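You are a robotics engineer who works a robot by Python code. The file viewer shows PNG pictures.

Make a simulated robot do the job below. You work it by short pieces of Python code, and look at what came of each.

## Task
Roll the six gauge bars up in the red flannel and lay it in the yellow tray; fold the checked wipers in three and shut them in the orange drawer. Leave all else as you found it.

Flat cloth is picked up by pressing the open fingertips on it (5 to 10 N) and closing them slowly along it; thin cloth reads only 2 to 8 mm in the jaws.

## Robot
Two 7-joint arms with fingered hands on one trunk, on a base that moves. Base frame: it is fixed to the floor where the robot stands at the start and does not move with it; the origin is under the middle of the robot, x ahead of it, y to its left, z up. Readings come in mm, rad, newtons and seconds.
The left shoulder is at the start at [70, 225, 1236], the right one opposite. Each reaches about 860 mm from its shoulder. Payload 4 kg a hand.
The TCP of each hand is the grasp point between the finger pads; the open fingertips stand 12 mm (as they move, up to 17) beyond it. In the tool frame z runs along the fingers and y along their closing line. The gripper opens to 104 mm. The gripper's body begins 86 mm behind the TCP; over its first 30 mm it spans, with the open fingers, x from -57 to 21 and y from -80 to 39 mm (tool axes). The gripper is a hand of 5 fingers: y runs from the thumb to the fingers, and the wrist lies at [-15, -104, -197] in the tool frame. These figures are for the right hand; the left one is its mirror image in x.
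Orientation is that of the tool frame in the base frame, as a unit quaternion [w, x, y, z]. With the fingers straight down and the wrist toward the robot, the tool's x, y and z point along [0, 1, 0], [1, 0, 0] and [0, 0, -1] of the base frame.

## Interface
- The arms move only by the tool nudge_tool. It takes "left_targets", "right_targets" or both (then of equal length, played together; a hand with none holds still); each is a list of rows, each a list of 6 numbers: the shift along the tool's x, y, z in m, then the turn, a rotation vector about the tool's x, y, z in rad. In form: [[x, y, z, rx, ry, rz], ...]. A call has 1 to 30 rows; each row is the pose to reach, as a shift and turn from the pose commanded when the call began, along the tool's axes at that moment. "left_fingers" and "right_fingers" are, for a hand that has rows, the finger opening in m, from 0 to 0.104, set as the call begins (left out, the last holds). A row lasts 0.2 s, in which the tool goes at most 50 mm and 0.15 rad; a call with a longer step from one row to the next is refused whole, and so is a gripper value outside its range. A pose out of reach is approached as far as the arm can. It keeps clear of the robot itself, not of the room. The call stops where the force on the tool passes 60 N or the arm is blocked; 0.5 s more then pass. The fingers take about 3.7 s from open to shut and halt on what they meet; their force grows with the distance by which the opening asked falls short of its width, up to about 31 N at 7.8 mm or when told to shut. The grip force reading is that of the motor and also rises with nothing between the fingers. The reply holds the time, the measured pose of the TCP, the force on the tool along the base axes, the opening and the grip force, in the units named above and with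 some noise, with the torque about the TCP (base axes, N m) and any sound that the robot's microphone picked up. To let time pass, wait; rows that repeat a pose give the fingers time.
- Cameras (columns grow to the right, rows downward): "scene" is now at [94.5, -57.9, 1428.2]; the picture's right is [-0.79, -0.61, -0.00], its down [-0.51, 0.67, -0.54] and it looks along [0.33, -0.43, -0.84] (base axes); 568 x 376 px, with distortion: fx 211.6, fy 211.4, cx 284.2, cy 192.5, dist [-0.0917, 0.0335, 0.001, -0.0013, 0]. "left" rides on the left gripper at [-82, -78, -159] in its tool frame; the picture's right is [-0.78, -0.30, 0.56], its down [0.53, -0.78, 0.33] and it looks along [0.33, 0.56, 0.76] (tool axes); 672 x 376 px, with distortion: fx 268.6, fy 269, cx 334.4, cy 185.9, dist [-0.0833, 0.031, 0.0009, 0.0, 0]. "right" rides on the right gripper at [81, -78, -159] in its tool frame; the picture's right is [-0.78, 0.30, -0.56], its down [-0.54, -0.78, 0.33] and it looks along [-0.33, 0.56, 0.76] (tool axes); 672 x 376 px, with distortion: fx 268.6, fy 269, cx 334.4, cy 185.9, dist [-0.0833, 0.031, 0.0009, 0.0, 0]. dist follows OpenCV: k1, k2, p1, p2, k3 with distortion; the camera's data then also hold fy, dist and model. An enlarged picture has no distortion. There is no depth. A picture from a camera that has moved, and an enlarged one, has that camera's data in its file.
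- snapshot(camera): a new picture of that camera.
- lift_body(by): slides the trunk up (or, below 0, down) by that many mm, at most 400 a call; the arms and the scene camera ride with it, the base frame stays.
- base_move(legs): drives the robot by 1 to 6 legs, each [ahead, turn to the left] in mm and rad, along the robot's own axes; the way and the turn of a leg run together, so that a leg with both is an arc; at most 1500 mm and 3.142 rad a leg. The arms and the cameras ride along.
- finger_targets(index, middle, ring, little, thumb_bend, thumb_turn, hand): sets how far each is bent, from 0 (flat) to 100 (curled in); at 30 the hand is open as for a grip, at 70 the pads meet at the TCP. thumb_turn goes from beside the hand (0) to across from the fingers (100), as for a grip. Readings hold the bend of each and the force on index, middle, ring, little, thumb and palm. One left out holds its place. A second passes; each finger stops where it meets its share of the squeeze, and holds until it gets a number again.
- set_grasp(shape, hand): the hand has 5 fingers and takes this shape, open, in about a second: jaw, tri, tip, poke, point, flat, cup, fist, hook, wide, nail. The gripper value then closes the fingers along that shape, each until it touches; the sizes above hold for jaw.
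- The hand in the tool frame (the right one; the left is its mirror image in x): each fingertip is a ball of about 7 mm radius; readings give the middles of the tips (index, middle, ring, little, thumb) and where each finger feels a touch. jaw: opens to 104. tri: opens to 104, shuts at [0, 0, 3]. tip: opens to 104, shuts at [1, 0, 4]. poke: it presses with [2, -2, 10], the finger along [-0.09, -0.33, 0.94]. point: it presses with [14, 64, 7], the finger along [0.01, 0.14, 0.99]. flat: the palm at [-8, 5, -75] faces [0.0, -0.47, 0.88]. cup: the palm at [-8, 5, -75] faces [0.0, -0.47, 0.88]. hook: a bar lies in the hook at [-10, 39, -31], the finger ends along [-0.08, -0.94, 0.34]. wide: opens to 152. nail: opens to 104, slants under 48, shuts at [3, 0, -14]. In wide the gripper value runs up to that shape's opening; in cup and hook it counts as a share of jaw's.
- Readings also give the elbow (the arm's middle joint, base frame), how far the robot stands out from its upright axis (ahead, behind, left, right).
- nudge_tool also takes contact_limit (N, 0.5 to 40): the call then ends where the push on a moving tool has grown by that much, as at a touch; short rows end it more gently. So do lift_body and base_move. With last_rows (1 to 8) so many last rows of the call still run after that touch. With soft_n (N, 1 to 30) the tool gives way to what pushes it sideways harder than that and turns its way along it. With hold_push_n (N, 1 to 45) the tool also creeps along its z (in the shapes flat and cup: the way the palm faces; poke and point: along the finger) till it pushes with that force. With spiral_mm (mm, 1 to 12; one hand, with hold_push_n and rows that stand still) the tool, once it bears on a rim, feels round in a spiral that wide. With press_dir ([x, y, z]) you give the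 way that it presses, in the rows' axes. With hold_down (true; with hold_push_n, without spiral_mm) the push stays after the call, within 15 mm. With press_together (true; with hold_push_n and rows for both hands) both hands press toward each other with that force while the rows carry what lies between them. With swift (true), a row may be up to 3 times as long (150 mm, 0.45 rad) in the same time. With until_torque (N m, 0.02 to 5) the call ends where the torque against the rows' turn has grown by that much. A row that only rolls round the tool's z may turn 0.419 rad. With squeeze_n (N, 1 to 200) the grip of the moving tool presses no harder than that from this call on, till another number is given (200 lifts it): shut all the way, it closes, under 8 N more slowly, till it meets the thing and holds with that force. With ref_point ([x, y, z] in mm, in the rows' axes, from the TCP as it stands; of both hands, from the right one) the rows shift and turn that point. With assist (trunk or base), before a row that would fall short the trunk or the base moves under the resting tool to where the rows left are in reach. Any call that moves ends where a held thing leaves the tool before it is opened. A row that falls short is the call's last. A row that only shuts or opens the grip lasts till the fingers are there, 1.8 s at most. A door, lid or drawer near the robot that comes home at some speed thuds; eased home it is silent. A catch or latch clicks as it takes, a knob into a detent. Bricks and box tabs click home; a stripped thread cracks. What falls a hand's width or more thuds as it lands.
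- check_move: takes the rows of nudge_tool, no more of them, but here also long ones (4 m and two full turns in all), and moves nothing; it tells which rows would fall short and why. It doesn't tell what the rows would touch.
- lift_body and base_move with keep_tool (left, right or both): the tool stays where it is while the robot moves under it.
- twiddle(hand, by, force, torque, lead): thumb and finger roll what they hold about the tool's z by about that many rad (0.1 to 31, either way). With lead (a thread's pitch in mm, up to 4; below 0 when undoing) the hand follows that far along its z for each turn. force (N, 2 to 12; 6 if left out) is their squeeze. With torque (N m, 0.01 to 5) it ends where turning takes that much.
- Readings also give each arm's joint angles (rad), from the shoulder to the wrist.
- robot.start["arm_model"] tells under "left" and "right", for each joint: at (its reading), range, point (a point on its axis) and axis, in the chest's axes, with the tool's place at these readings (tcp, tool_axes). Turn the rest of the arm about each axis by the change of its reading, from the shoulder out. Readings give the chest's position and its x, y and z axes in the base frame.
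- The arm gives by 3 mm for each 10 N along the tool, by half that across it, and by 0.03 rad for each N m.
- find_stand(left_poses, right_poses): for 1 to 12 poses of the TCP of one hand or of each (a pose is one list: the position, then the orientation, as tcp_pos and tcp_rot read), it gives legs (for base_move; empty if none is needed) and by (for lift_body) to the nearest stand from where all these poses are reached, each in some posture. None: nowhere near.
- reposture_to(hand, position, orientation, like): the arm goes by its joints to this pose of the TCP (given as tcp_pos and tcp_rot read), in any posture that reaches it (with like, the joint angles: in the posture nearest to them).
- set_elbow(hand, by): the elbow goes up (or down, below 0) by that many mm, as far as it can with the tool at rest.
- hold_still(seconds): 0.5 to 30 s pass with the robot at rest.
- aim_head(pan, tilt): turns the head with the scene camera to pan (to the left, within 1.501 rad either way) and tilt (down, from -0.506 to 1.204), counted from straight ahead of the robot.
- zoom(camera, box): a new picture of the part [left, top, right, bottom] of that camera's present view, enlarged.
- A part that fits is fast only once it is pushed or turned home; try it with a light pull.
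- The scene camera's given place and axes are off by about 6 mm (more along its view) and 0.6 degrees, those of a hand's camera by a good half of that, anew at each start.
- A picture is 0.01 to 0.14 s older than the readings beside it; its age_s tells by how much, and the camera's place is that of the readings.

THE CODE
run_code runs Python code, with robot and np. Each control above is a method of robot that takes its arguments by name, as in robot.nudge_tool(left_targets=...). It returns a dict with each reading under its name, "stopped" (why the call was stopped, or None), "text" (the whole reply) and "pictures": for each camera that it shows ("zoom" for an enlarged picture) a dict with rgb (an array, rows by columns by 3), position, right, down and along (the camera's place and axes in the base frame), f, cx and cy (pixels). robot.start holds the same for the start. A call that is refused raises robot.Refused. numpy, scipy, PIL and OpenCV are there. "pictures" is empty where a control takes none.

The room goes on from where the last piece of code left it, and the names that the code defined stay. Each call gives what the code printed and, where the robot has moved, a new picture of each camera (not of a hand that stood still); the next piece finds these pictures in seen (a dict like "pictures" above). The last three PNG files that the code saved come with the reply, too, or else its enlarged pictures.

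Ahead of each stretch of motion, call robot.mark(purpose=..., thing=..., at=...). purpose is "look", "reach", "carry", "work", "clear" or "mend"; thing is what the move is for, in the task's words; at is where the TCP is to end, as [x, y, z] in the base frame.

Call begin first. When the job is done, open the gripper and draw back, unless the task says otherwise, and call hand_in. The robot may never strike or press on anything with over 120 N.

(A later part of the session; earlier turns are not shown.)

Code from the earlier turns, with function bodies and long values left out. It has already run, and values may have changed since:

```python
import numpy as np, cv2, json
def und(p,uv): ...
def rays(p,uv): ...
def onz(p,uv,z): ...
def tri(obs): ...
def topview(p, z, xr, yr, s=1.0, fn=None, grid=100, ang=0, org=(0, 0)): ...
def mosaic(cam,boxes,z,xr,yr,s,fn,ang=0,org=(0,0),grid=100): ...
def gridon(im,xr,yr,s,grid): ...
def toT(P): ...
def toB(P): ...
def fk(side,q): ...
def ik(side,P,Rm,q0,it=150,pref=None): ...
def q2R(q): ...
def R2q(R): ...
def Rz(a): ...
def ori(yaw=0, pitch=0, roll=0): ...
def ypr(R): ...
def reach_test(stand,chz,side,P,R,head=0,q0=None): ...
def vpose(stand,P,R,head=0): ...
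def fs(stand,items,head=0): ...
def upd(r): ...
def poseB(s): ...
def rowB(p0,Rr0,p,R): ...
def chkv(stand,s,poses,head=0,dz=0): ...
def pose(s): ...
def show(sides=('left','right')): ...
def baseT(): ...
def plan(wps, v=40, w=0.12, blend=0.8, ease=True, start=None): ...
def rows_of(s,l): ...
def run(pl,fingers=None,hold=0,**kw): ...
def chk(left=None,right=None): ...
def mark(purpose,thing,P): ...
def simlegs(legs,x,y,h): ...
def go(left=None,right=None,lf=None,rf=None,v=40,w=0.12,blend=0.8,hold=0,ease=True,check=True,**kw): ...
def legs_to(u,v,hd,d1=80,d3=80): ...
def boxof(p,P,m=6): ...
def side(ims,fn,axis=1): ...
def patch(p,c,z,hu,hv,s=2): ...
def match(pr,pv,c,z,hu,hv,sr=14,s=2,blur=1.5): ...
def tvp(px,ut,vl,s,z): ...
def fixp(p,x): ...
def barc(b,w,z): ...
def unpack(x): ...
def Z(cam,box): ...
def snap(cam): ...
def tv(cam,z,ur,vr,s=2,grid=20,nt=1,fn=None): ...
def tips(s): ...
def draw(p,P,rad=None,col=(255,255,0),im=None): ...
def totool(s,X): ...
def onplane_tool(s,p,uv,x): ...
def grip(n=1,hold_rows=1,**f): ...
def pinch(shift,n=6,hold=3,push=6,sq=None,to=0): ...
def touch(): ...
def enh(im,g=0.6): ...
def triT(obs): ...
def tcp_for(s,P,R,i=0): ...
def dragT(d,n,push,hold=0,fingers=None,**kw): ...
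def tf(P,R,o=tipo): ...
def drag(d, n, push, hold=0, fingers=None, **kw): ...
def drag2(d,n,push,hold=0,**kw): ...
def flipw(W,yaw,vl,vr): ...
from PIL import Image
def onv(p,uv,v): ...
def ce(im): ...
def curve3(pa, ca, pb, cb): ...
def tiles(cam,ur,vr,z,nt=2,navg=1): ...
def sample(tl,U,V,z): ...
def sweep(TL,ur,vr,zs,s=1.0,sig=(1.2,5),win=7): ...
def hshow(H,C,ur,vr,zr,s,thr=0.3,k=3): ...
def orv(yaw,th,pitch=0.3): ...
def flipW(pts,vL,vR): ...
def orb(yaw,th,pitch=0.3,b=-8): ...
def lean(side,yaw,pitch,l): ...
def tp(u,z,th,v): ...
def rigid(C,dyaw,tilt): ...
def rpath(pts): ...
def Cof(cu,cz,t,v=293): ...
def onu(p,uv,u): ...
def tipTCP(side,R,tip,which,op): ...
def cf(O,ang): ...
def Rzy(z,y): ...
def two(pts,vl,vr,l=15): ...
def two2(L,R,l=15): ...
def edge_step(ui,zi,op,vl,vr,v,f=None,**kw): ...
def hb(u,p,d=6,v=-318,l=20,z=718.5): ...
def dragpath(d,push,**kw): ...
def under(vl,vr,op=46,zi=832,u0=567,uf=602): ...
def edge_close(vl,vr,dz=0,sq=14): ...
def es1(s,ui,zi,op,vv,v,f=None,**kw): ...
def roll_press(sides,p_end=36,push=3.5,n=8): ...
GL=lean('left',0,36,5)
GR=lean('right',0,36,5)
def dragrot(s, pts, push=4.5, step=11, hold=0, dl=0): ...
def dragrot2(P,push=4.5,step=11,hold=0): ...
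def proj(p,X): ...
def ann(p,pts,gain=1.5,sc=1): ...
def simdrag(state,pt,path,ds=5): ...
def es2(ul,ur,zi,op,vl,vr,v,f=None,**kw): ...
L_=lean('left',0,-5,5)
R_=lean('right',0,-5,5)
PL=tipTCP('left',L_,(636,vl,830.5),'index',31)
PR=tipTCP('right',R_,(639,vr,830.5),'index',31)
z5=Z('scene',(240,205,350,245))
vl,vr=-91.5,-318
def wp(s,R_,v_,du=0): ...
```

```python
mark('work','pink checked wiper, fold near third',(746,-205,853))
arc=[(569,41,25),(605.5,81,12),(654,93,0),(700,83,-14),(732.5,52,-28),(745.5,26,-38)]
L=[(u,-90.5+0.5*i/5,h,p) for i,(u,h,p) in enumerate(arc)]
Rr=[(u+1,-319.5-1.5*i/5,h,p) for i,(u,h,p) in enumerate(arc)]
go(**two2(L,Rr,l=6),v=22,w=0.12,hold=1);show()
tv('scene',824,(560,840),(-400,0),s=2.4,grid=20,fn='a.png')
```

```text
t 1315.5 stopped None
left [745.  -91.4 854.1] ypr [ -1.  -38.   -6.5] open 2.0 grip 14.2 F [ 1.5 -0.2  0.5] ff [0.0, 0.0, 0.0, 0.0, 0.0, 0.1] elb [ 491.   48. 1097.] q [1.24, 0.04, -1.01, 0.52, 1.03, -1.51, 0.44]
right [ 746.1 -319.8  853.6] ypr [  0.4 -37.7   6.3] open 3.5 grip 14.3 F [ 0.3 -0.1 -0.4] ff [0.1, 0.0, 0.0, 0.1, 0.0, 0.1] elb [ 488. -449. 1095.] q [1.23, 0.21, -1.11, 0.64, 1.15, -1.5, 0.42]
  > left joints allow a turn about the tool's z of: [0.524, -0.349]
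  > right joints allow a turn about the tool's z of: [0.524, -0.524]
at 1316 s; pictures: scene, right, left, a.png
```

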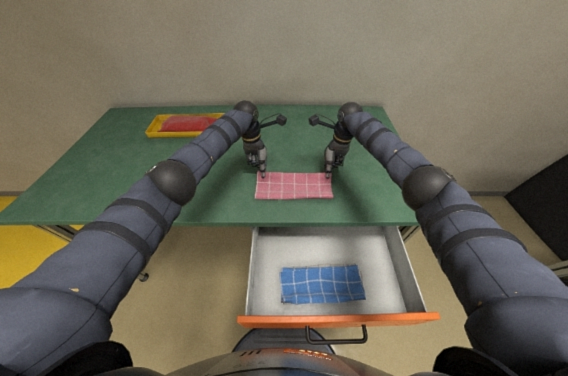

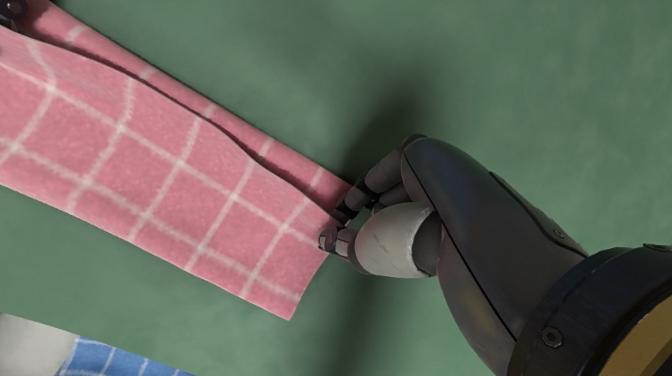

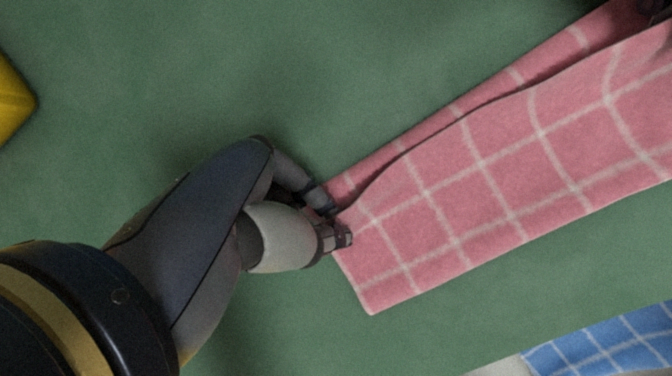

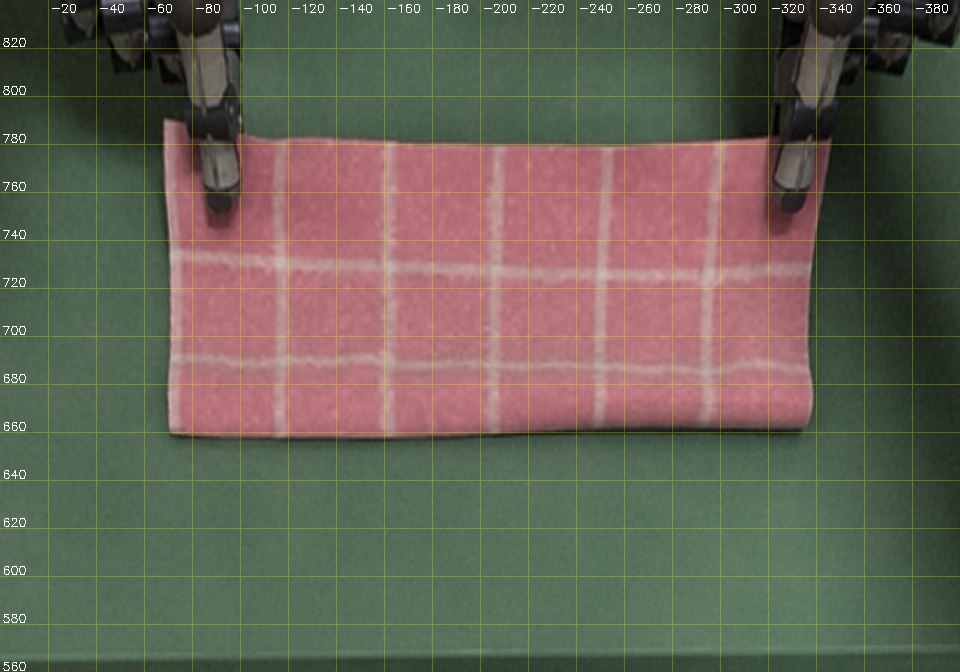

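```python
mark('clear','pink checked wiper',(752,-205,856))
go(**two2([(748,-90.5,21,-38)],[(749,-320.5,21,-38)],l=6),lf=19,rf=19,v=3,hold=2,ease=False,squeeze_n=200)
go(**two2([(754,-64,21,-37),(755,-38,27,-33)],[(755,-347,21,-37),(756,-374,27,-33)],l=6),v=12,hold=1);show()
tv('scene',824,(560,840),(-400,0),s=2.4,grid=20,fn='a.png')
```

```text
t 1319.2 stopped None
left [754.6 -38.3 854.1] ypr [ -0.1 -33.2  -6.1] open 19.5 grip 0.0 F [ 1.  -0.5 -2.1] ff [0.0, 0.0, 0.1, 0.1, 0.0, 0.0] elb [ 481.  103. 1081.] q [1.18, 0.2, -0.99, 0.72, 1.01, -1.49, 0.46]
right [ 756.2 -374.7  854.3] ypr [  0.1 -32.7   6. ] open 19.1 grip 0.0 F [0.1 0.8 0. ] ff [0.1, 0.0, 0.1, 0.0, 0.0, 0.1] elb [ 475. -494. 1089.] q [1.2, 0.35, -1.08, 0.76, 1.13, -1.45, 0.39]
  > left joints allow a turn about the tool's z of: [0.698, -0.698]
  > right joints allow a turn about the tool's z of: [0.873, -0.524]
at 1319 s; pictures: scene, right, left, a.png
```

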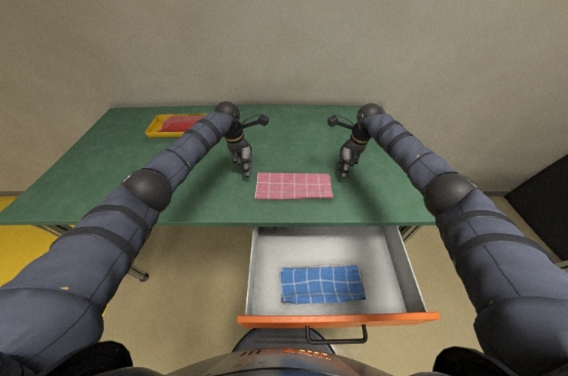

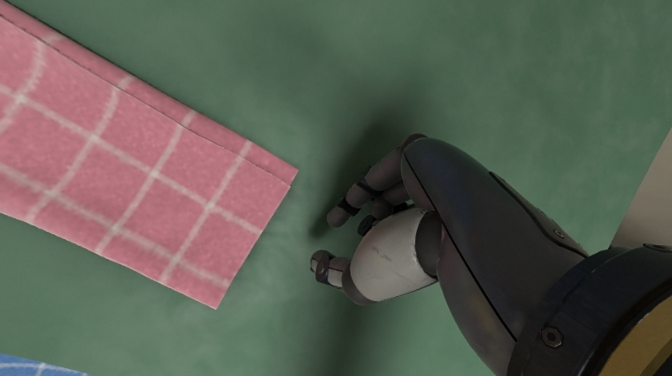

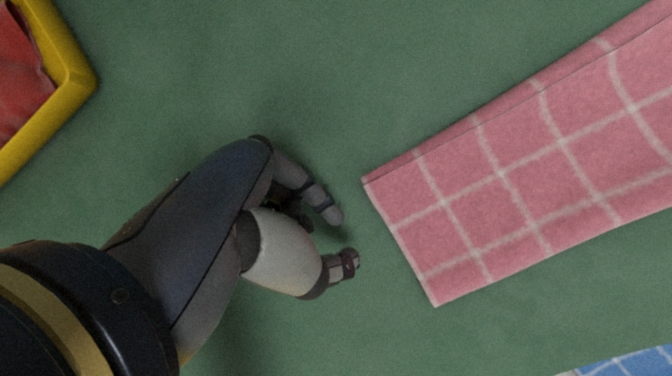

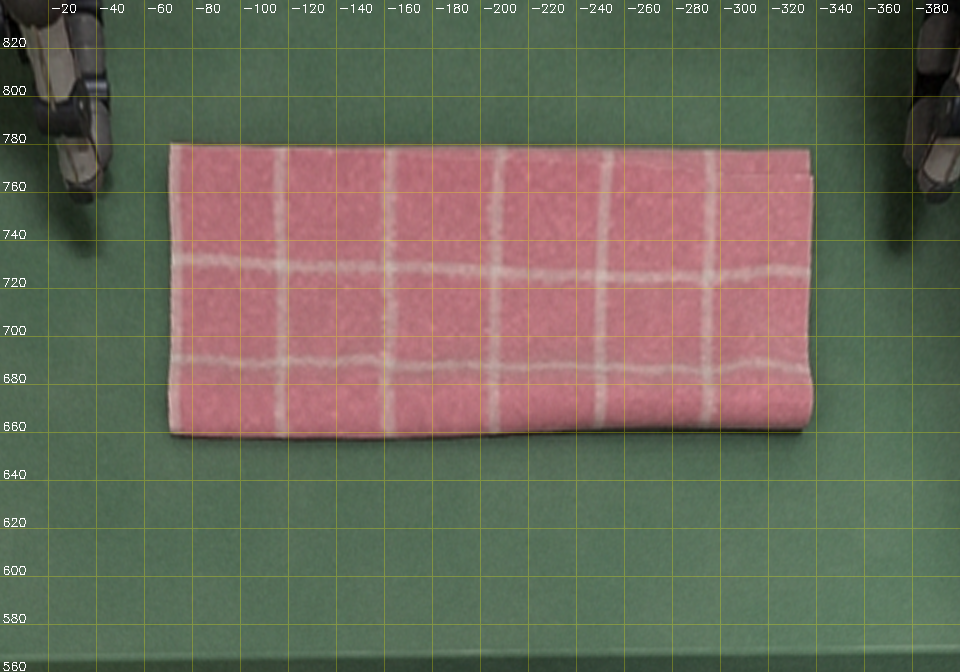

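```python
L_=lean('left',0,-2,5);R_=lean('right',0,-2,5)
vl,vr=-95,-312
tl=(691,vl);tr=(692,vr)
mark('reach','pink checked wiper, folded',(667,-204,838))
Lw=[((735,-45,872),lean('left',0,-22,6)),(tipTCP('left',L_,(tl[0]+2,tl[1]+3,858),'index',34),L_),(tipTCP('left',L_,(*tl,833),'index',34),L_)]
Rw=[((736,-366,872),lean('right',0,-22,6)),(tipTCP('right',R_,(tr[0]+2,tr[1]-3,858),'index',34),R_),(tipTCP('right',R_,(*tr,833),'index',34),R_)]
go(left=Lw,right=Rw,lf=34,rf=34,v=18,w=0.11,hold=0,blend=0.5)
drag2({'left':(0,0,0),'right':(0,0,0)},3,4.5)
print(tips('left')[[0,4]].round(1),tips('right')[[0,4]].round(1))
mark('work','pink checked wiper, folded: draw to the edge',(545,-204,835))
dragrot2({'left':[(568,vl,0)],'right':[(568,vr,0)]},push=4.5,step=10,hold=1);show()
print(tips('left')[[0,4]].round(1),tips('right')[[0,4]].round(1))
tv('scene',824,(480,760),(-400,0),s=2.4,grid=20,fn='a.png')
```

```text
[[691.  -95.  830.9]
 [642.4 -94.6 833. ]] [[ 692.5 -311.6  829.5]
 [ 642.8 -311.3  832.2]]
t 1325.8 stopped None
left [543.6 -94.8 831.8] ypr [-0.1 -1.9 -5. ] open 32.0 grip 0.0 F [0.8 1.9 1.2] ff [0.1, 0.0, 0.0, 0.0, 0.1, 0.0] elb [352. 230. 980.] q [0.66, 0.62, -1.17, 2.16, 0.3, -1.52, 1.29]
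right [ 542.8 -311.6  830.2] ypr [ 0.  -2.1  5.1] open 33.1 grip 0.0 F [-0.4 -0.4  0.5] ff [0.1, 0.0, 0.1, 0.2, 0.1, 0.0] elb [ 330. -632. 1019.] q [0.68, 0.84, -1.19, 2.22, 0.38, -1.38, 1.31]
  > left joints allow a turn about the tool's z of: [4.363, -1.571]
  > right joints allow a turn about the tool's z of: [1.571, -4.189]
[[566.5 -94.8 827.5]
 [519.1 -94.7 830. ]] [[ 567.3 -311.3  824.9]
 [ 517.7 -310.9  828. ]]
at 1326 s; pictures: scene, right, left, a.png
```

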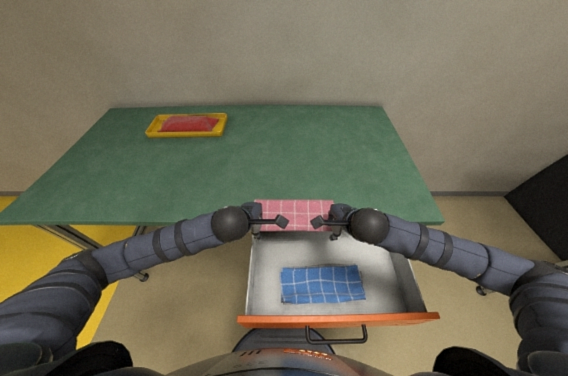

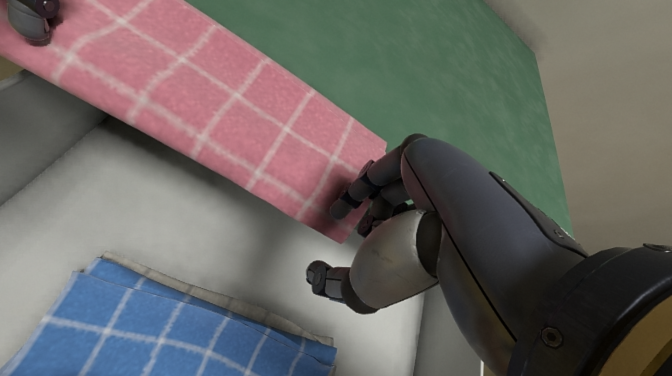

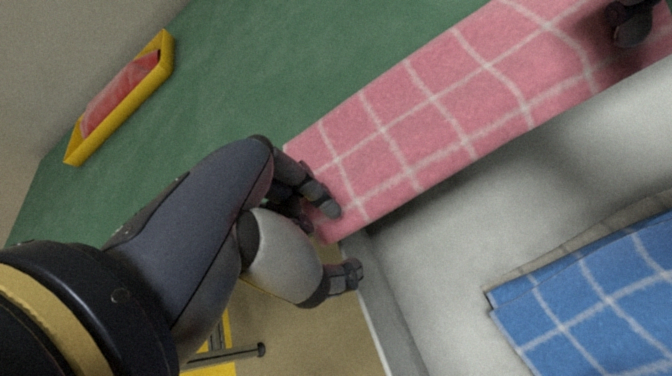

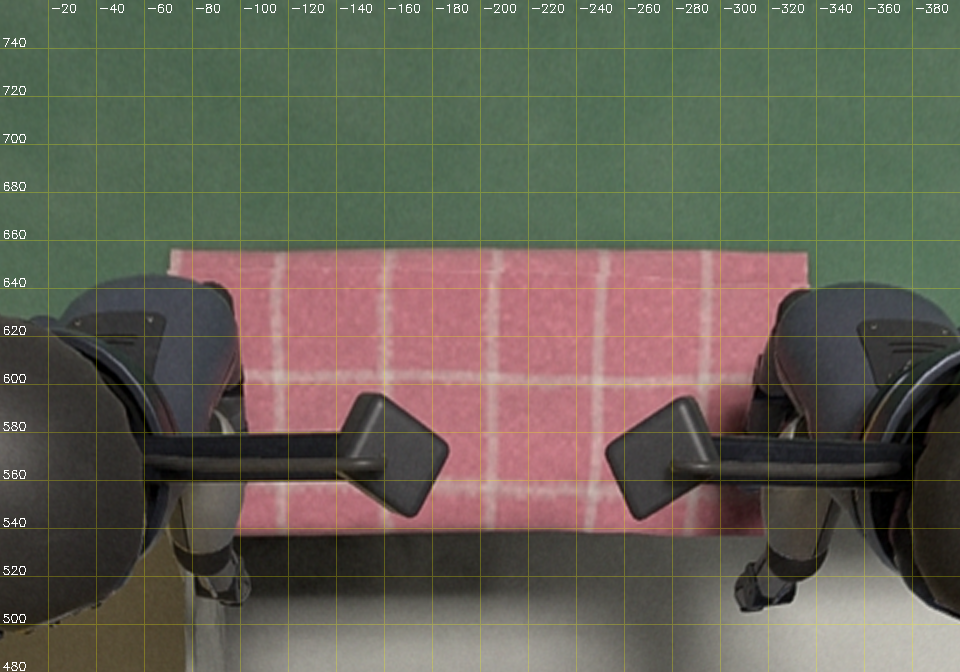

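```python
mark('reach','pink checked wiper, folded',(577,-204,820))
under(vl,vr,op=54,zi=837,u0=567,uf=607);show()
print(tips('left')[[0,4]].round(1),tips('right')[[0,4]].round(1))
side([Z('left',(260,140,420,320))['rgb'],Z('right',(252,140,412,320))['rgb']],'a.png',0)
z5=Z('scene',(240,200,350,245));Image.fromarray(z5['rgb']).save('b.png')
```

```text
t 1329.2 stopped None
left [577.5 -94.8 819.2] ypr [-0.1 36.  -4.9] open 55.4 grip 0.2 F [ 2.2  1.6 -1.3] ff [0.1, 0.0, 0.0, 0.0, 0.1, 0.1] elb [302. 236. 952.] q [0.47, 0.65, -1.39, 2.06, -0.71, -1.28, 1.62]
right [ 577.  -311.8  819. ] ypr [ 0.  35.9  4.8] open 55.0 grip 0.0 F [-0.7 -0.4  0.1] ff [0.0, 0.0, 0.1, 0.1, 0.1, 0.0] elb [ 274. -630.  980.] q [0.4, 0.83, -1.31, 2.12, -0.72, -1.16, 1.69]
  > left joints allow a turn about the tool's z of: [2.094, -1.92]
  > right joints allow a turn about the tool's z of: [2.094, -1.92]
[[607.7 -95.1 836. ]
 [550.9 -95.  796.5]] [[ 607.5 -311.1  835.8]
 [ 550.2 -311.3  795.7]]
at 1329 s; pictures: scene, right, left, a.png, b.png
```

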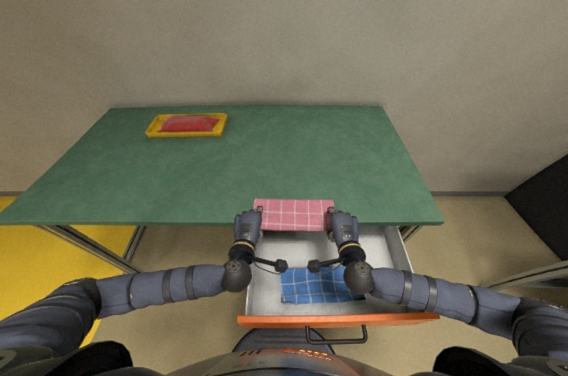

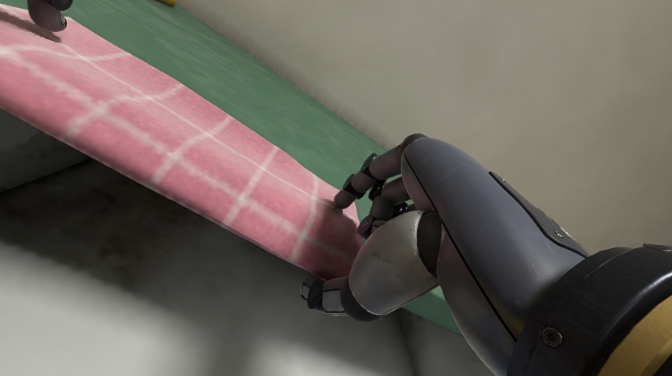

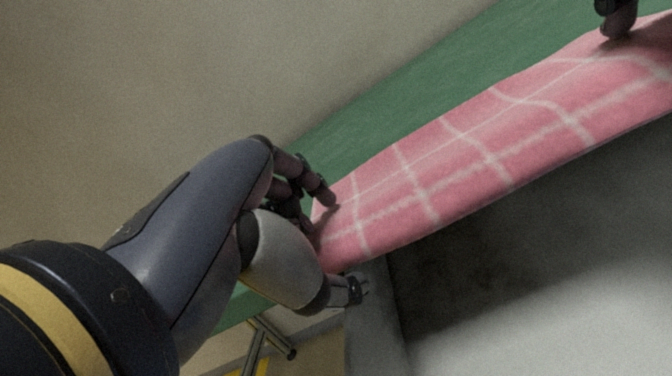

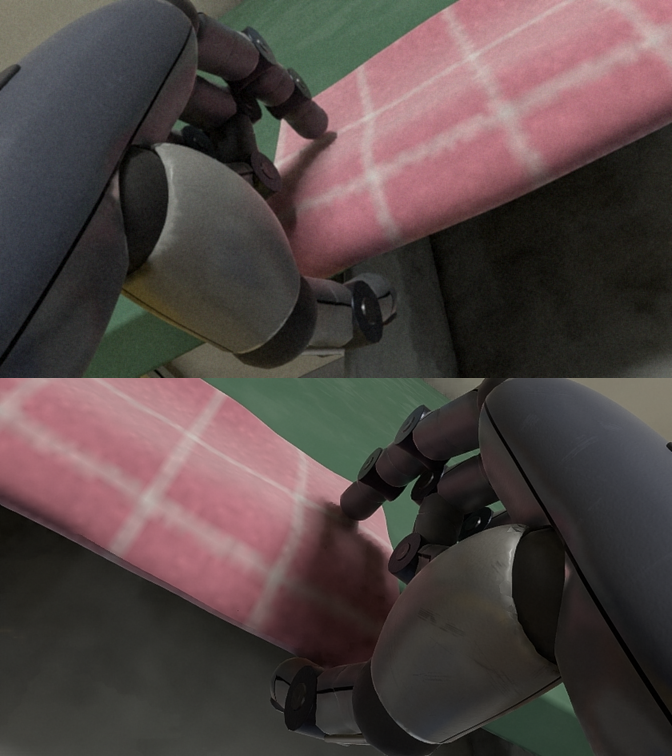

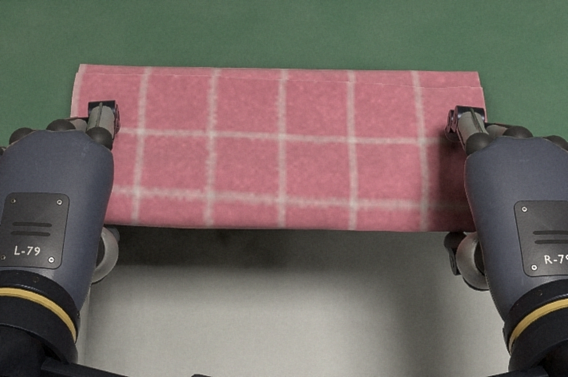

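```python
def wp(s,R_,v_,pts): return [(tipTCP(s,R_,(u,v_,z_),'index',o),R_) for u,z_,o in pts]
pts=[(604,834,46),(588,836,28)]
go(left=wp('left',GL,vl,pts),right=wp('right',GR,vr,pts),lf=28,rf=28,v=2.6,ease=False,hold=1,blend=0.2)
print(tips('left')[[0,4]].round(1).tolist(),tips('right')[[0,4]].round(1).tolist())
edge_step(566,835,4,vl,vr,4,f=0,hold=4,squeeze_n=12);show()
print(tips('left')[[0,4]].round(1),tips('right')[[0,4]].round(1))
side([Z('left',(260,140,420,320))['rgb'],Z('right',(252,140,412,320))['rgb']],'a.png',0)
```

```text
[[576.1, -96.5, 829.4], [559.2, -94.3, 817.3]] [[576.7, -310.9, 830.1], [557.3, -311.9, 815.8]]
t 1332.8 stopped None
left [556.7 -94.1 832.2] ypr [-0.1 36.  -4.9] open 7.8 grip 12.1 F [ 2.9 -0.2  0.4] ff [0.1, 0.1, 0.0, 0.0, 0.0, 0.1] elb [297. 242. 953.] q [0.46, 0.67, -1.41, 2.14, -0.72, -1.34, 1.6]
right [ 557.2 -312.7  831.7] ypr [ 0.  35.9  4.8] open 10.9 grip 11.7 F [-0.2  1.   0.7] ff [0.0, 0.0, 0.1, 0.0, 0.0, 0.0] elb [ 270. -636.  985.] q [0.4, 0.86, -1.34, 2.2, -0.73, -1.22, 1.68]
  > left joints allow a turn about the tool's z of: [2.094, -1.745]
  > right joints allow a turn about the tool's z of: [2.094, -1.92]
[[562.5 -97.2 833.3]
 [548.6 -93.8 824.4]] [[ 561.8 -309.8  833. ]
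 [ 546.7 -312.   823. ]]
at 1333 s; pictures: scene, right, left, a.png
```

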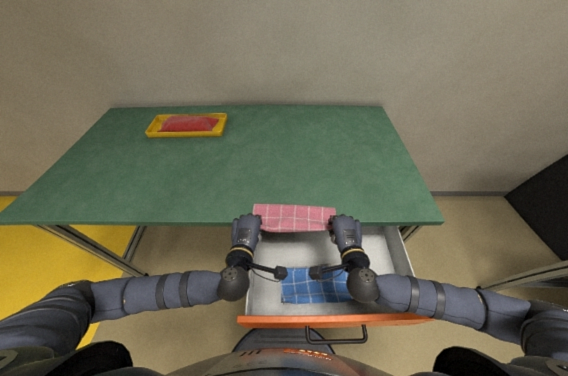

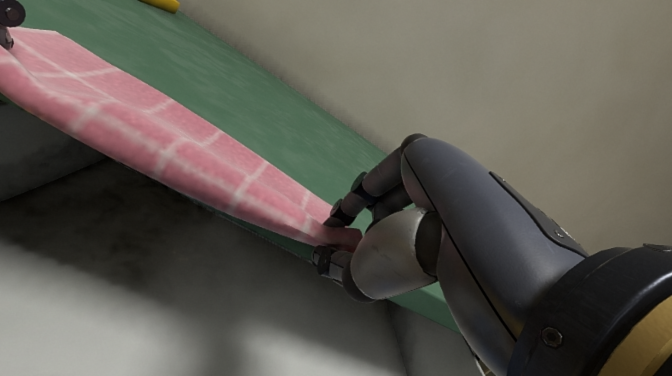

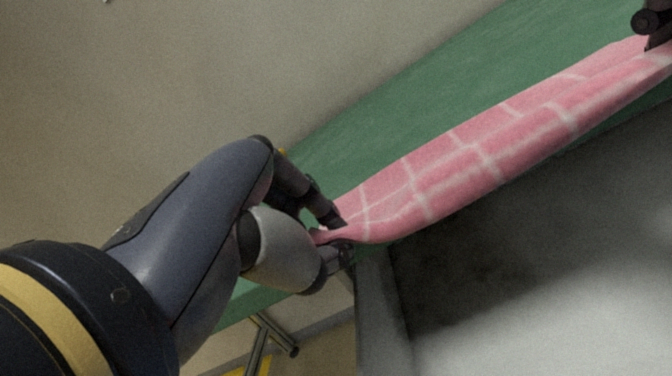

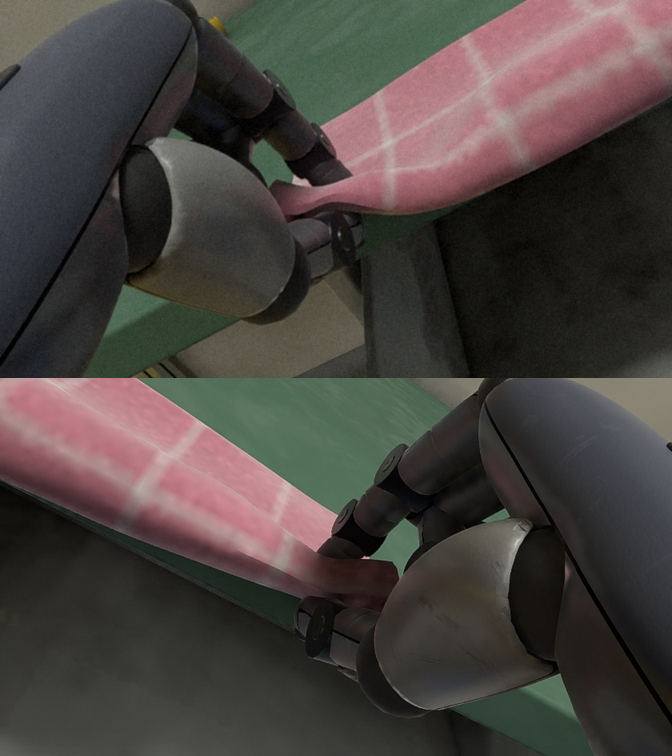

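```python
tv('scene',826,(480,700),(-400,-20),s=2.4,grid=20,fn='a.png')
tv('scene',690,(320,560),(-560,-80),s=2,grid=20,fn='b.png')
```

```text
at 1333 s; pictures: a.png, b.png
```

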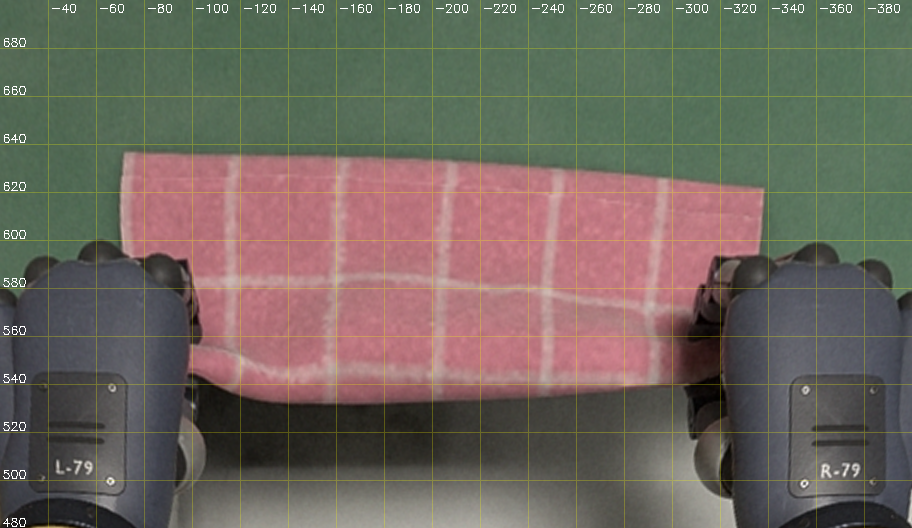

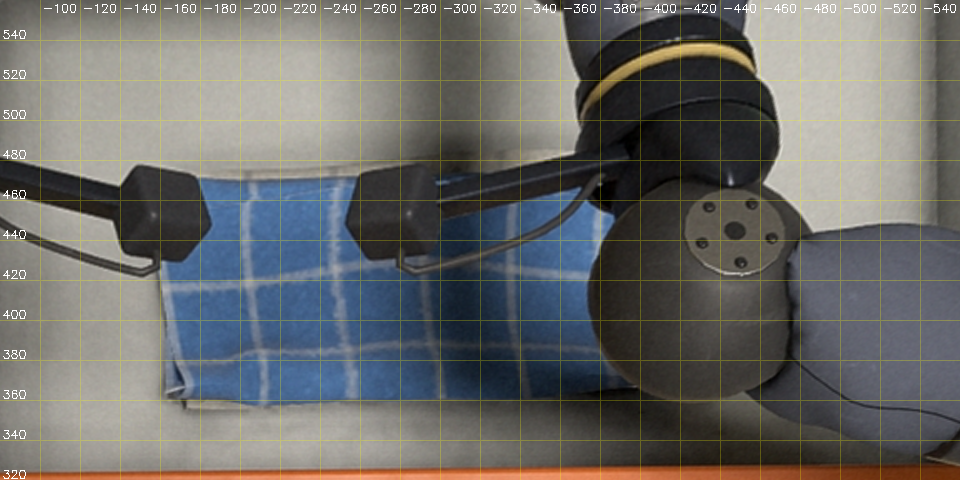

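```python
mark('carry','pink checked wiper, folded',(418,-296,720))
Lp=[(565,-98,32,34),(585,-135,68,31),(580,-178,70,30),(552,-187,40,28),(512,-187,0,25),(496,-187,-36,22)]
Rp=[(u,v-218,h-dz,p) for (u,v,h,p),dz in zip(Lp,(3,8,10,10,10,11))]
go(**two2(Lp,Rp,l=5),v=20,hold=2);show()
z=Z('scene',(250,210,400,320));Image.fromarray(z['rgb']).save('b.png')
```

```text
t 1337.3 stopped None
left [ 495.6 -187.7  792.1] ypr [ 0.2 21.9 -5.2] open 7.8 grip 12.3 F [1.  0.2 0.4] ff [0.0, 0.1, 0.0, 0.1, 0.0, 0.0] elb [308. 154. 911.] q [0.43, 0.38, -1.48, 2.05, -0.55, -1.55, 1.5]
right [ 496.6 -404.3  779.7] ypr [-0.1 22.2  5.3] open 10.9 grip 12.2 F [-0.7  0.6  0.3] ff [0.1, 0.0, 0.0, 0.0, 0.1, 0.1] elb [ 221. -696. 1058.] q [0.28, 1.18, -1.32, 2.24, -0.62, -1.01, 1.84]
  > left joints allow a turn about the tool's z of: [2.094, -1.222]
  > right joints allow a turn about the tool's z of: [2.094, -5.236]
at 1337 s; pictures: scene, right, left, b.png
```

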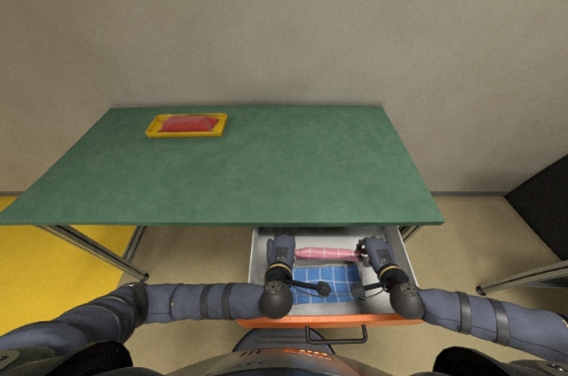

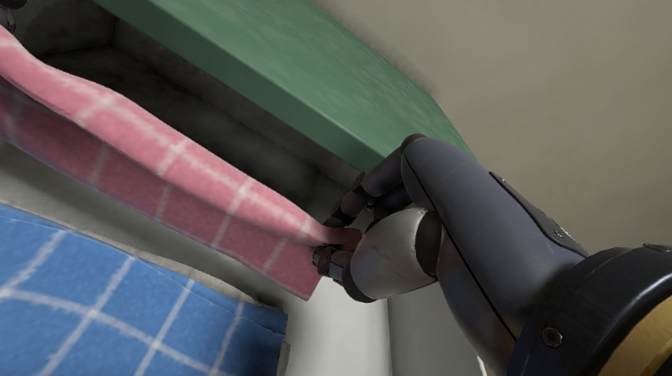

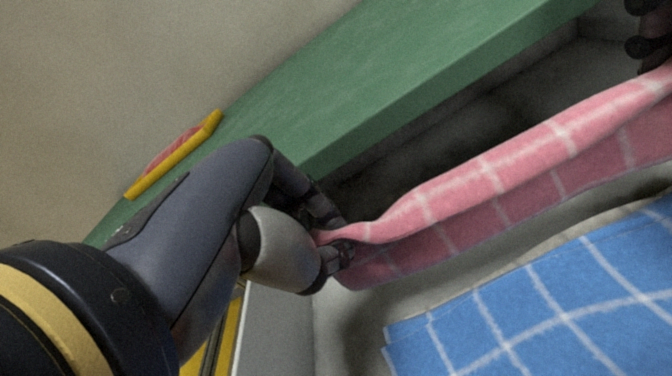

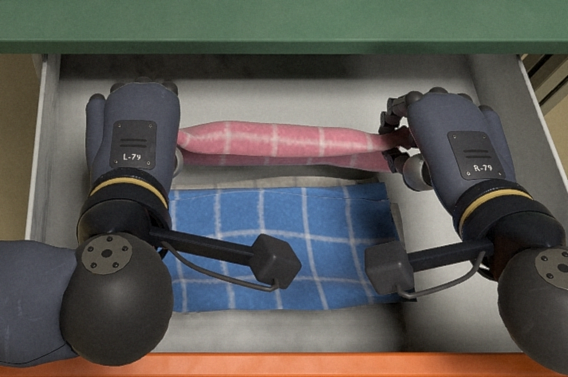

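```python
pr=snap('right');pl=snap('left')
for zz in (700,712,724):
    print(zz,toT(onz(pr,np.array([[307,301.]]),zz)[0]).round(),toT(onz(pl,np.array([[352,290.]]),zz)[0]).round(),toT(onz(z,np.array([[385,172.]]),zz)[0]).round(),toT(onz(z,np.array([[200,165.]]),zz)[0]).round())
for zz in (675,685,695):
    print('blue',zz,toT(onz(pr,np.array([[287,316.]]),zz)[0]).round(),toT(onz(z,np.array([[384,183.]]),zz)[0]).round(),toT(onz(pl,np.array([[385,329.]]),zz)[0]).round(),toT(onz(z,np.array([[280,189.]]),zz)[0]).round())
```

```text
700 [ 489. -431.  700.] [ 512. -148.  700.] [ 486. -422.  700.] [ 492. -231.  700.]
712 [ 481. -425.  712.] [ 504. -154.  712.] [ 482. -418.  712.] [ 487. -230.  712.]
724 [ 474. -420.  724.] [ 495. -160.  724.] [ 478. -413.  724.] [ 483. -229.  724.]
blue 675 [ 483. -425.  675.] [ 484. -427.  675.] [ 475. -163.  675.] [ 476. -317.  675.]
blue 685 [ 477. -421.  685.] [ 480. -424.  685.] [ 471. -167.  685.] [ 473. -315.  685.]
blue 695 [ 472. -417.  695.] [ 477. -420.  695.] [ 466. -171.  695.] [ 470. -313.  695.]
at 1337 s; pictures: none, as the robot has not moved
```

```python
Lp=[(480,-189,768,20),(455,-190,754,16),(426,-191,736,10),(403,-191,717,5)]
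Rp=[(495,-407,757,20),(472,-408,746,16),(444,-409,732,11),(418,-409,716,7)]
go(**two2([(u,v,zz-827,p) for u,v,zz,p in Lp],[(u,v,zz-827,p) for u,v,zz,p in Rp],l=5),v=13,hold=1);show()
z=Z('scene',(250,220,400,330));Image.fromarray(z['rgb']).save('b.png')
```

```text
t 1340.2 stopped None
left [ 403.1 -190.9  716.6] ypr [-0.1  5.  -5.2] open 4.7 grip 11.8 F [ 1.3 -0.2  0. ] ff [0.1, 0.1, 0.0, 0.0, 0.1, 0.0] elb [263. 152. 893.] q [0.28, 0.37, -1.5, 2.01, -0.42, -1.54, 1.53]
right [ 418.  -409.6  715.1] ypr [0.1 7.1 5.1] open 6.6 grip 12.2 F [-0.5  0.8  0.5] ff [0.0, 0.1, 0.1, 0.1, 0.1, 0.0] elb [ 213. -696. 1057.] q [0.23, 1.18, -1.42, 2.21, -0.48, -0.98, 1.81]
  > left joints allow a turn about the tool's z of: [2.094, -1.047]
  > right joints allow a turn about the tool's z of: [1.745, -5.411]
at 1340 s; pictures: scene, right, left, b.png
```

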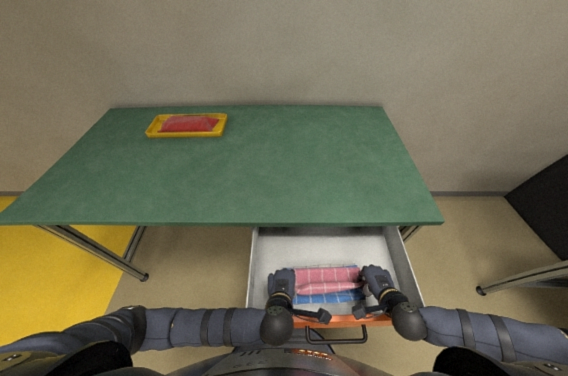

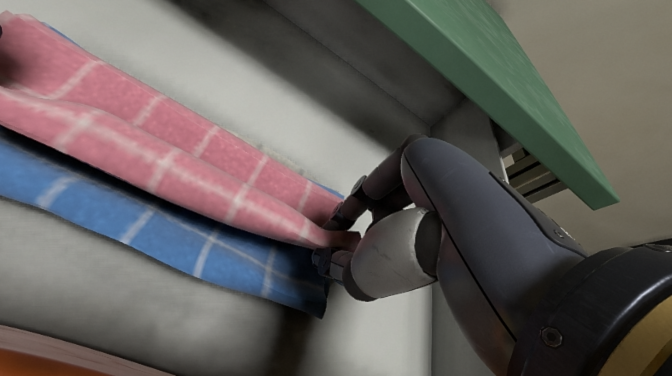

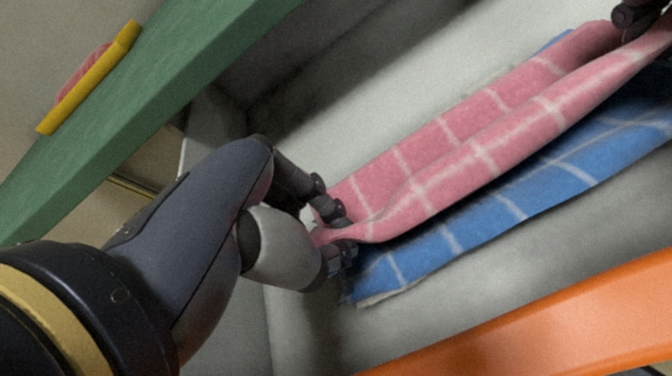

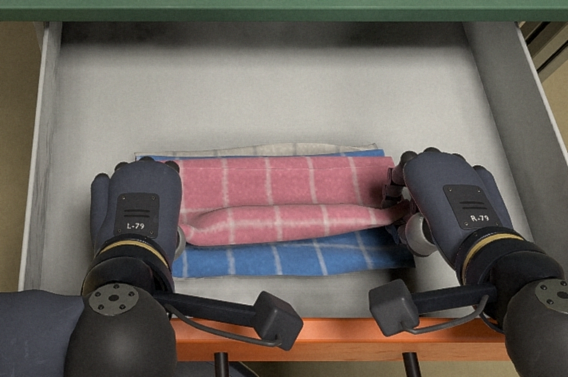

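```python
mark('clear','pink checked wiper, folded',(430,-300,775))
def z2(L,R_): return two2([(u,v,zz-827,p) for u,v,zz,p in L],[(u,v,zz-827,p) for u,v,zz,p in R_],l=5)
go(**z2([(400,-191,713,3)],[(414,-409,712,6)]),lf=30,rf=30,v=2,hold=3,ease=False,squeeze_n=200)
go(**z2([(399,-150,714,2)],[(412,-452,713,5)]),v=12,hold=0)
go(**z2([(432,-148,778,2)],[(440,-452,778,5)]),v=22,hold=0);show()
z=Z('scene',(250,220,400,330));Image.fromarray(z['rgb']).save('b.png')
```

```text
t 1344.6 stopped None
left [ 431.5 -148.4  777.8] ypr [-0.1  2.  -5.1] open 30.0 grip 0.0 F [ 1.6  0.1 -0.2] ff [0.0, 0.1, 0.1, 0.1, 0.0, 0.0] elb [290. 190. 918.] q [0.38, 0.49, -1.39, 2.24, -0.2, -1.63, 1.43]
right [ 439.5 -452.2  778.3] ypr [0.1 5.  5.1] open 32.4 grip 0.1 F [ 1.4  0.4 -0.7] ff [0.0, 0.0, 0.1, 0.0, 0.0, 0.1] elb [ 204. -722. 1130.] q [0.33, 1.41, -1.34, 2.35, -0.22, -0.86, 1.72]
  > left joints allow a turn about the tool's z of: [1.745, -1.047]
  > right joints allow a turn about the tool's z of: [1.745, -0.698]
at 1345 s; pictures: scene, right, left, b.png
```

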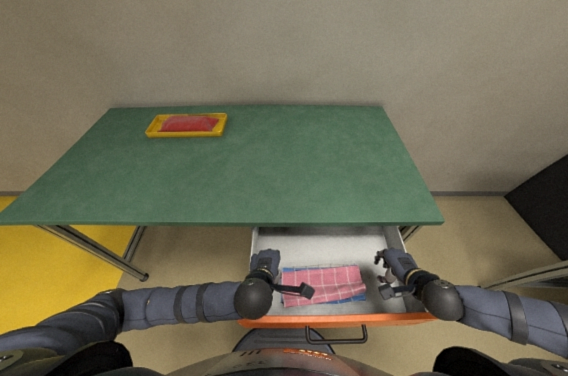

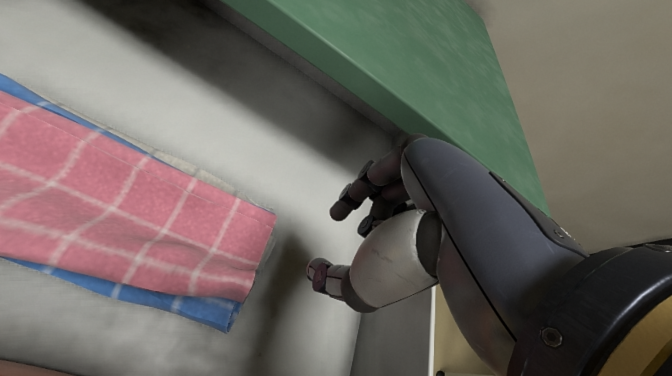

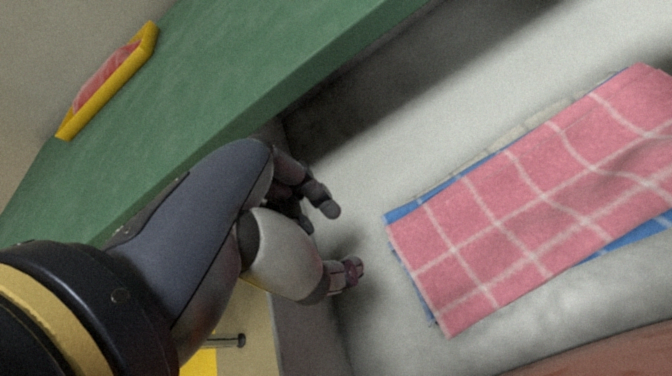

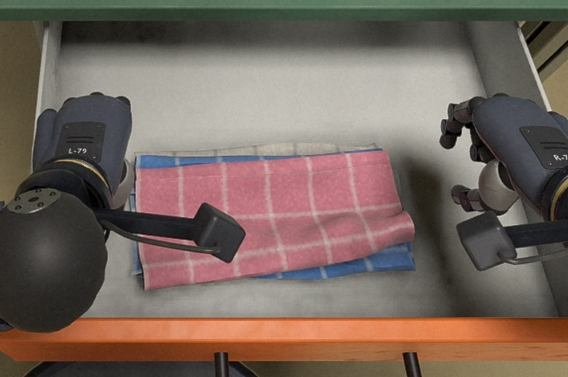

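```python
z3=Z('right',(130,170,300,340));Image.fromarray(np.clip(z3['rgb']*1.3,0,255).astype('uint8')).resize((1344,756),Image.LANCZOS).save('a.png')
z5=Z('scene',(325,258,375,308));Image.fromarray(np.clip(z5['rgb']*1.2,0,255).astype('uint8')).resize((1136,754),Image.LANCZOS).save('b.png')
z4=Z('left',(520,60,672,280));Image.fromarray(np.clip(z4['rgb']*1.1,0,255).astype('uint8')).save('c.png')
```

```text
at 1345 s; pictures: a.png, b.png, c.png
```

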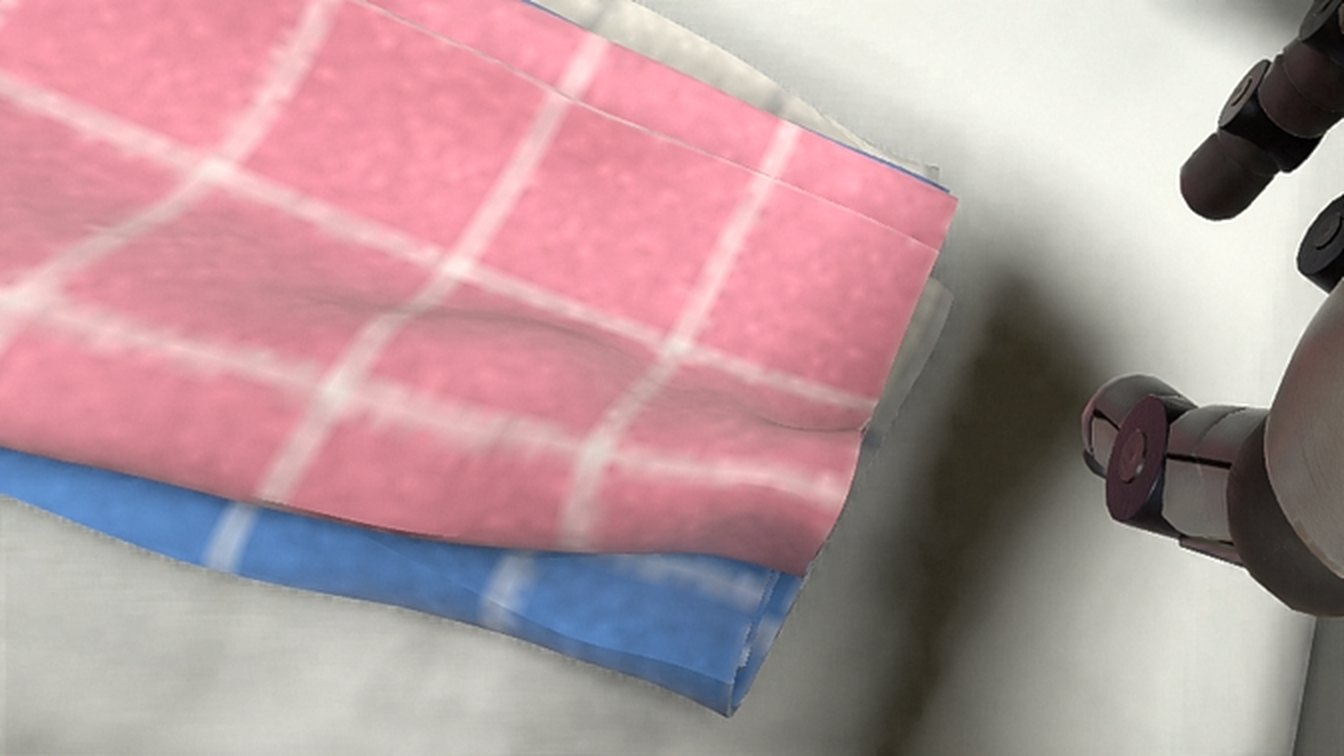

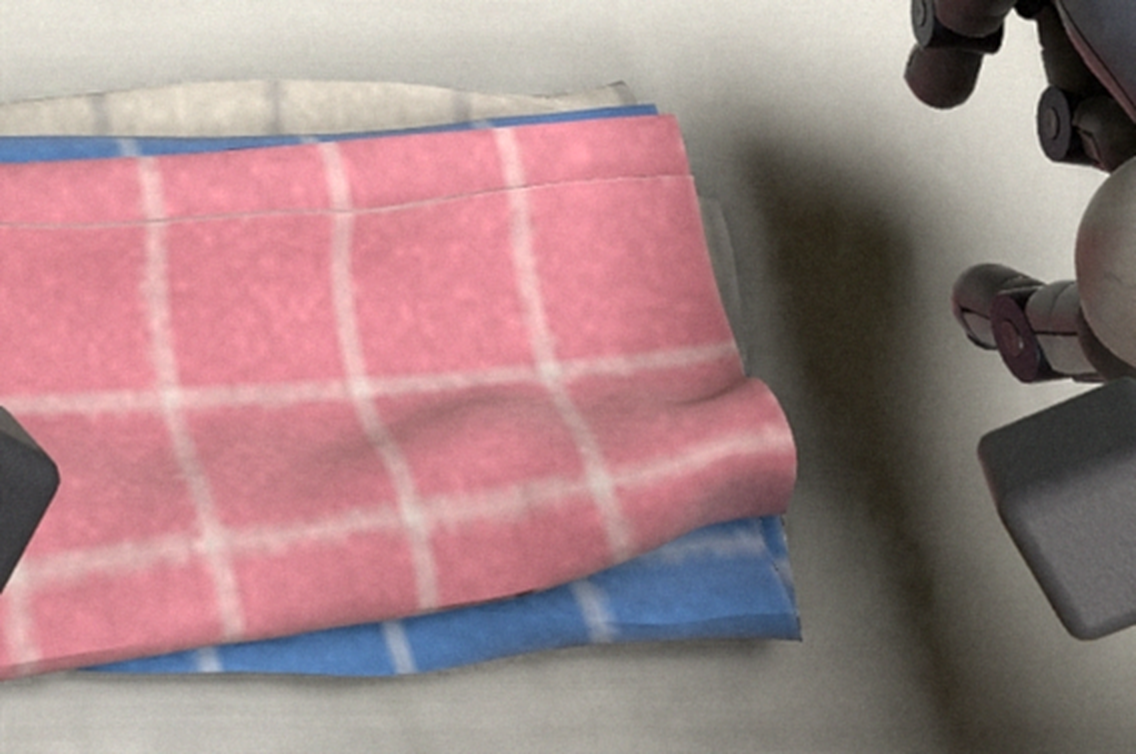

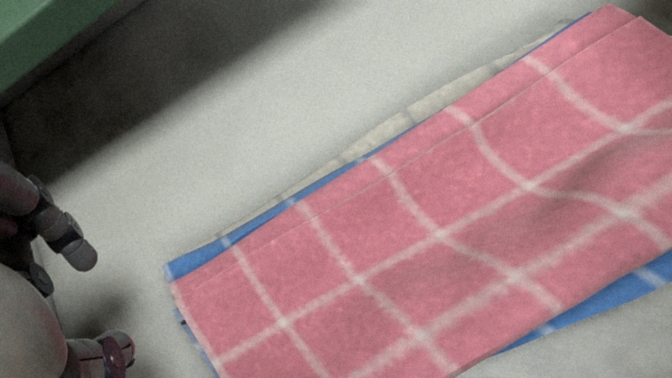

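```python
P={'far corner':((675,115),(957,198)),'hem':((692,176),(939,252)),'stripe1':((737,350),(873,408)),'stripe2':((790,437),(842,500)),'near corner':((785,514),(806,572)),'x1':((548,373),(678,348)),'x2':((600,485),(596,455)),'near2':((622,555),(575,550)),'x2b':((415,520),(335,392)),'near3':((430,607),(268,502)),'bluecorner':((801,639),(732,716))}
for k,(a,b) in P.items(): print(k,triT([(z5,np.array(a)/2),(z3,np.array(b)/2)]))
```

```text
far corner (array([ 476.4, -424.6,  691.6]), array([0.4, 0.4]))
hem (array([ 462.9, -426.6,  689.1]), array([0.3, 0.3]))
stripe1 (array([ 423.3, -427.7,  691.5]), array([0.2, 0.2]))
stripe2 (array([ 397.3, -424.4,  721.1]), array([0.5, 0.5]))
near corner (array([ 388.2, -428.4,  697.4]), array([0.3, 0.3]))
x1 (array([ 421.1, -387.3,  679.6]), array([0.2, 0.2]))
x2 (array([ 389.7, -384.6,  712.4]), array([0.2, 0.2]))
near2 (array([ 377.6, -389.7,  702.7]), array([0.7, 0.7]))
x2b (array([ 383.9, -345.1,  706.9]), array([0., 0.]))
near3 (array([ 367.5, -346.6,  702.9]), array([0.3, 0.3]))
bluecorner (array([ 364. , -427.9,  692.9]), array([0.3, 0.3]))
at 1345 s; pictures: none, as the robot has not moved
```

```python
HP={'thenar':((0,-60,-60),12),'body1':((0,-62,-90),8),'body2':((0,-72,-116),8),'wrist':((-15,-104,-197),46),'cam':((81,-78,-159),26),'little':((-48,20,-42),12),'palmout':((-50,-45,-110),10),'mid':((-15,-75,-150),38)}
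def boxd(p,lo,hi): return np.linalg.norm(np.maximum(0,np.maximum(np.array(lo)-p,p-np.array(hi))))
BX={'front':((297,-580,640),(324,-50,788)),'side':((320,-570,660),(800,-556,776)),'floor':((320,-560,640),(800,-70,668)),'table':((563,-690,795),(1268,780,821))}
def clear(P,R):
    return min((round(boxd(P+R@np.array(q),*b)-r),k,n) for k,(q,r) in HP.items() for n,b in BX.items())
for yaw,p,l in [(90,24,15),(75,24,20),(60,22,25),(50,20,28)]:
    R_=lean('right',yaw,p,l)
    W=[(tipTCP('right',R_,t,'thumb',50),R_) for t in [(405,-446,706),(404,-418,702),(372,-418,702),(372,-448,704)]]
    print(yaw,p,l,W[1][0].round(),'index',(W[1][0]+R_@np.array([0,32.5,3.6])).round(),'thumb dir',(R_@np.array([0,.42,.9])).round(2),[clear(*w) for w in W])
    chk(right=[((440,-445,770),lean('right',yaw/2,p/2+2,l/2+2))]+W)
```

```text
90 24 15 [ 405. -390.  718.] index [ 404. -359.  728.] thumb dir [-0.23  0.74 -0.62] [(8, 'mid', 'side'), (19, 'mid', 'side'), (19, 'mid', 'side'), (6, 'mid', 'side')]
chk: every row is in reach
75 24 20 [ 413. -391.  718.] index [ 419. -361.  728.] thumb dir [-0.11  0.78 -0.6 ] [(2, 'mid', 'side'), (8, 'mid', 'side'), (8, 'mid', 'side'), (0, 'mid', 'side')]
chk: every row is in reach
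60 22 25 [ 420. -394.  717.] index [ 434. -366.  726.] thumb dir [ 0.02  0.79 -0.6 ] [(-1, 'mid', 'side'), (2, 'mid', 'side'), (2, 'mid', 'side'), (-3, 'mid', 'side')]
chk: every row is in reach
50 20 28 [ 424. -397.  716.] index [ 443. -371.  724.] thumb dir [ 0.1   0.78 -0.6 ] [(-2, 'mid', 'side'), (-1, 'mid', 'side'), (-1, 'mid', 'side'), (-4, 'mid', 'side')]
chk: every row is in reach
at 1345 s; pictures: scene
```

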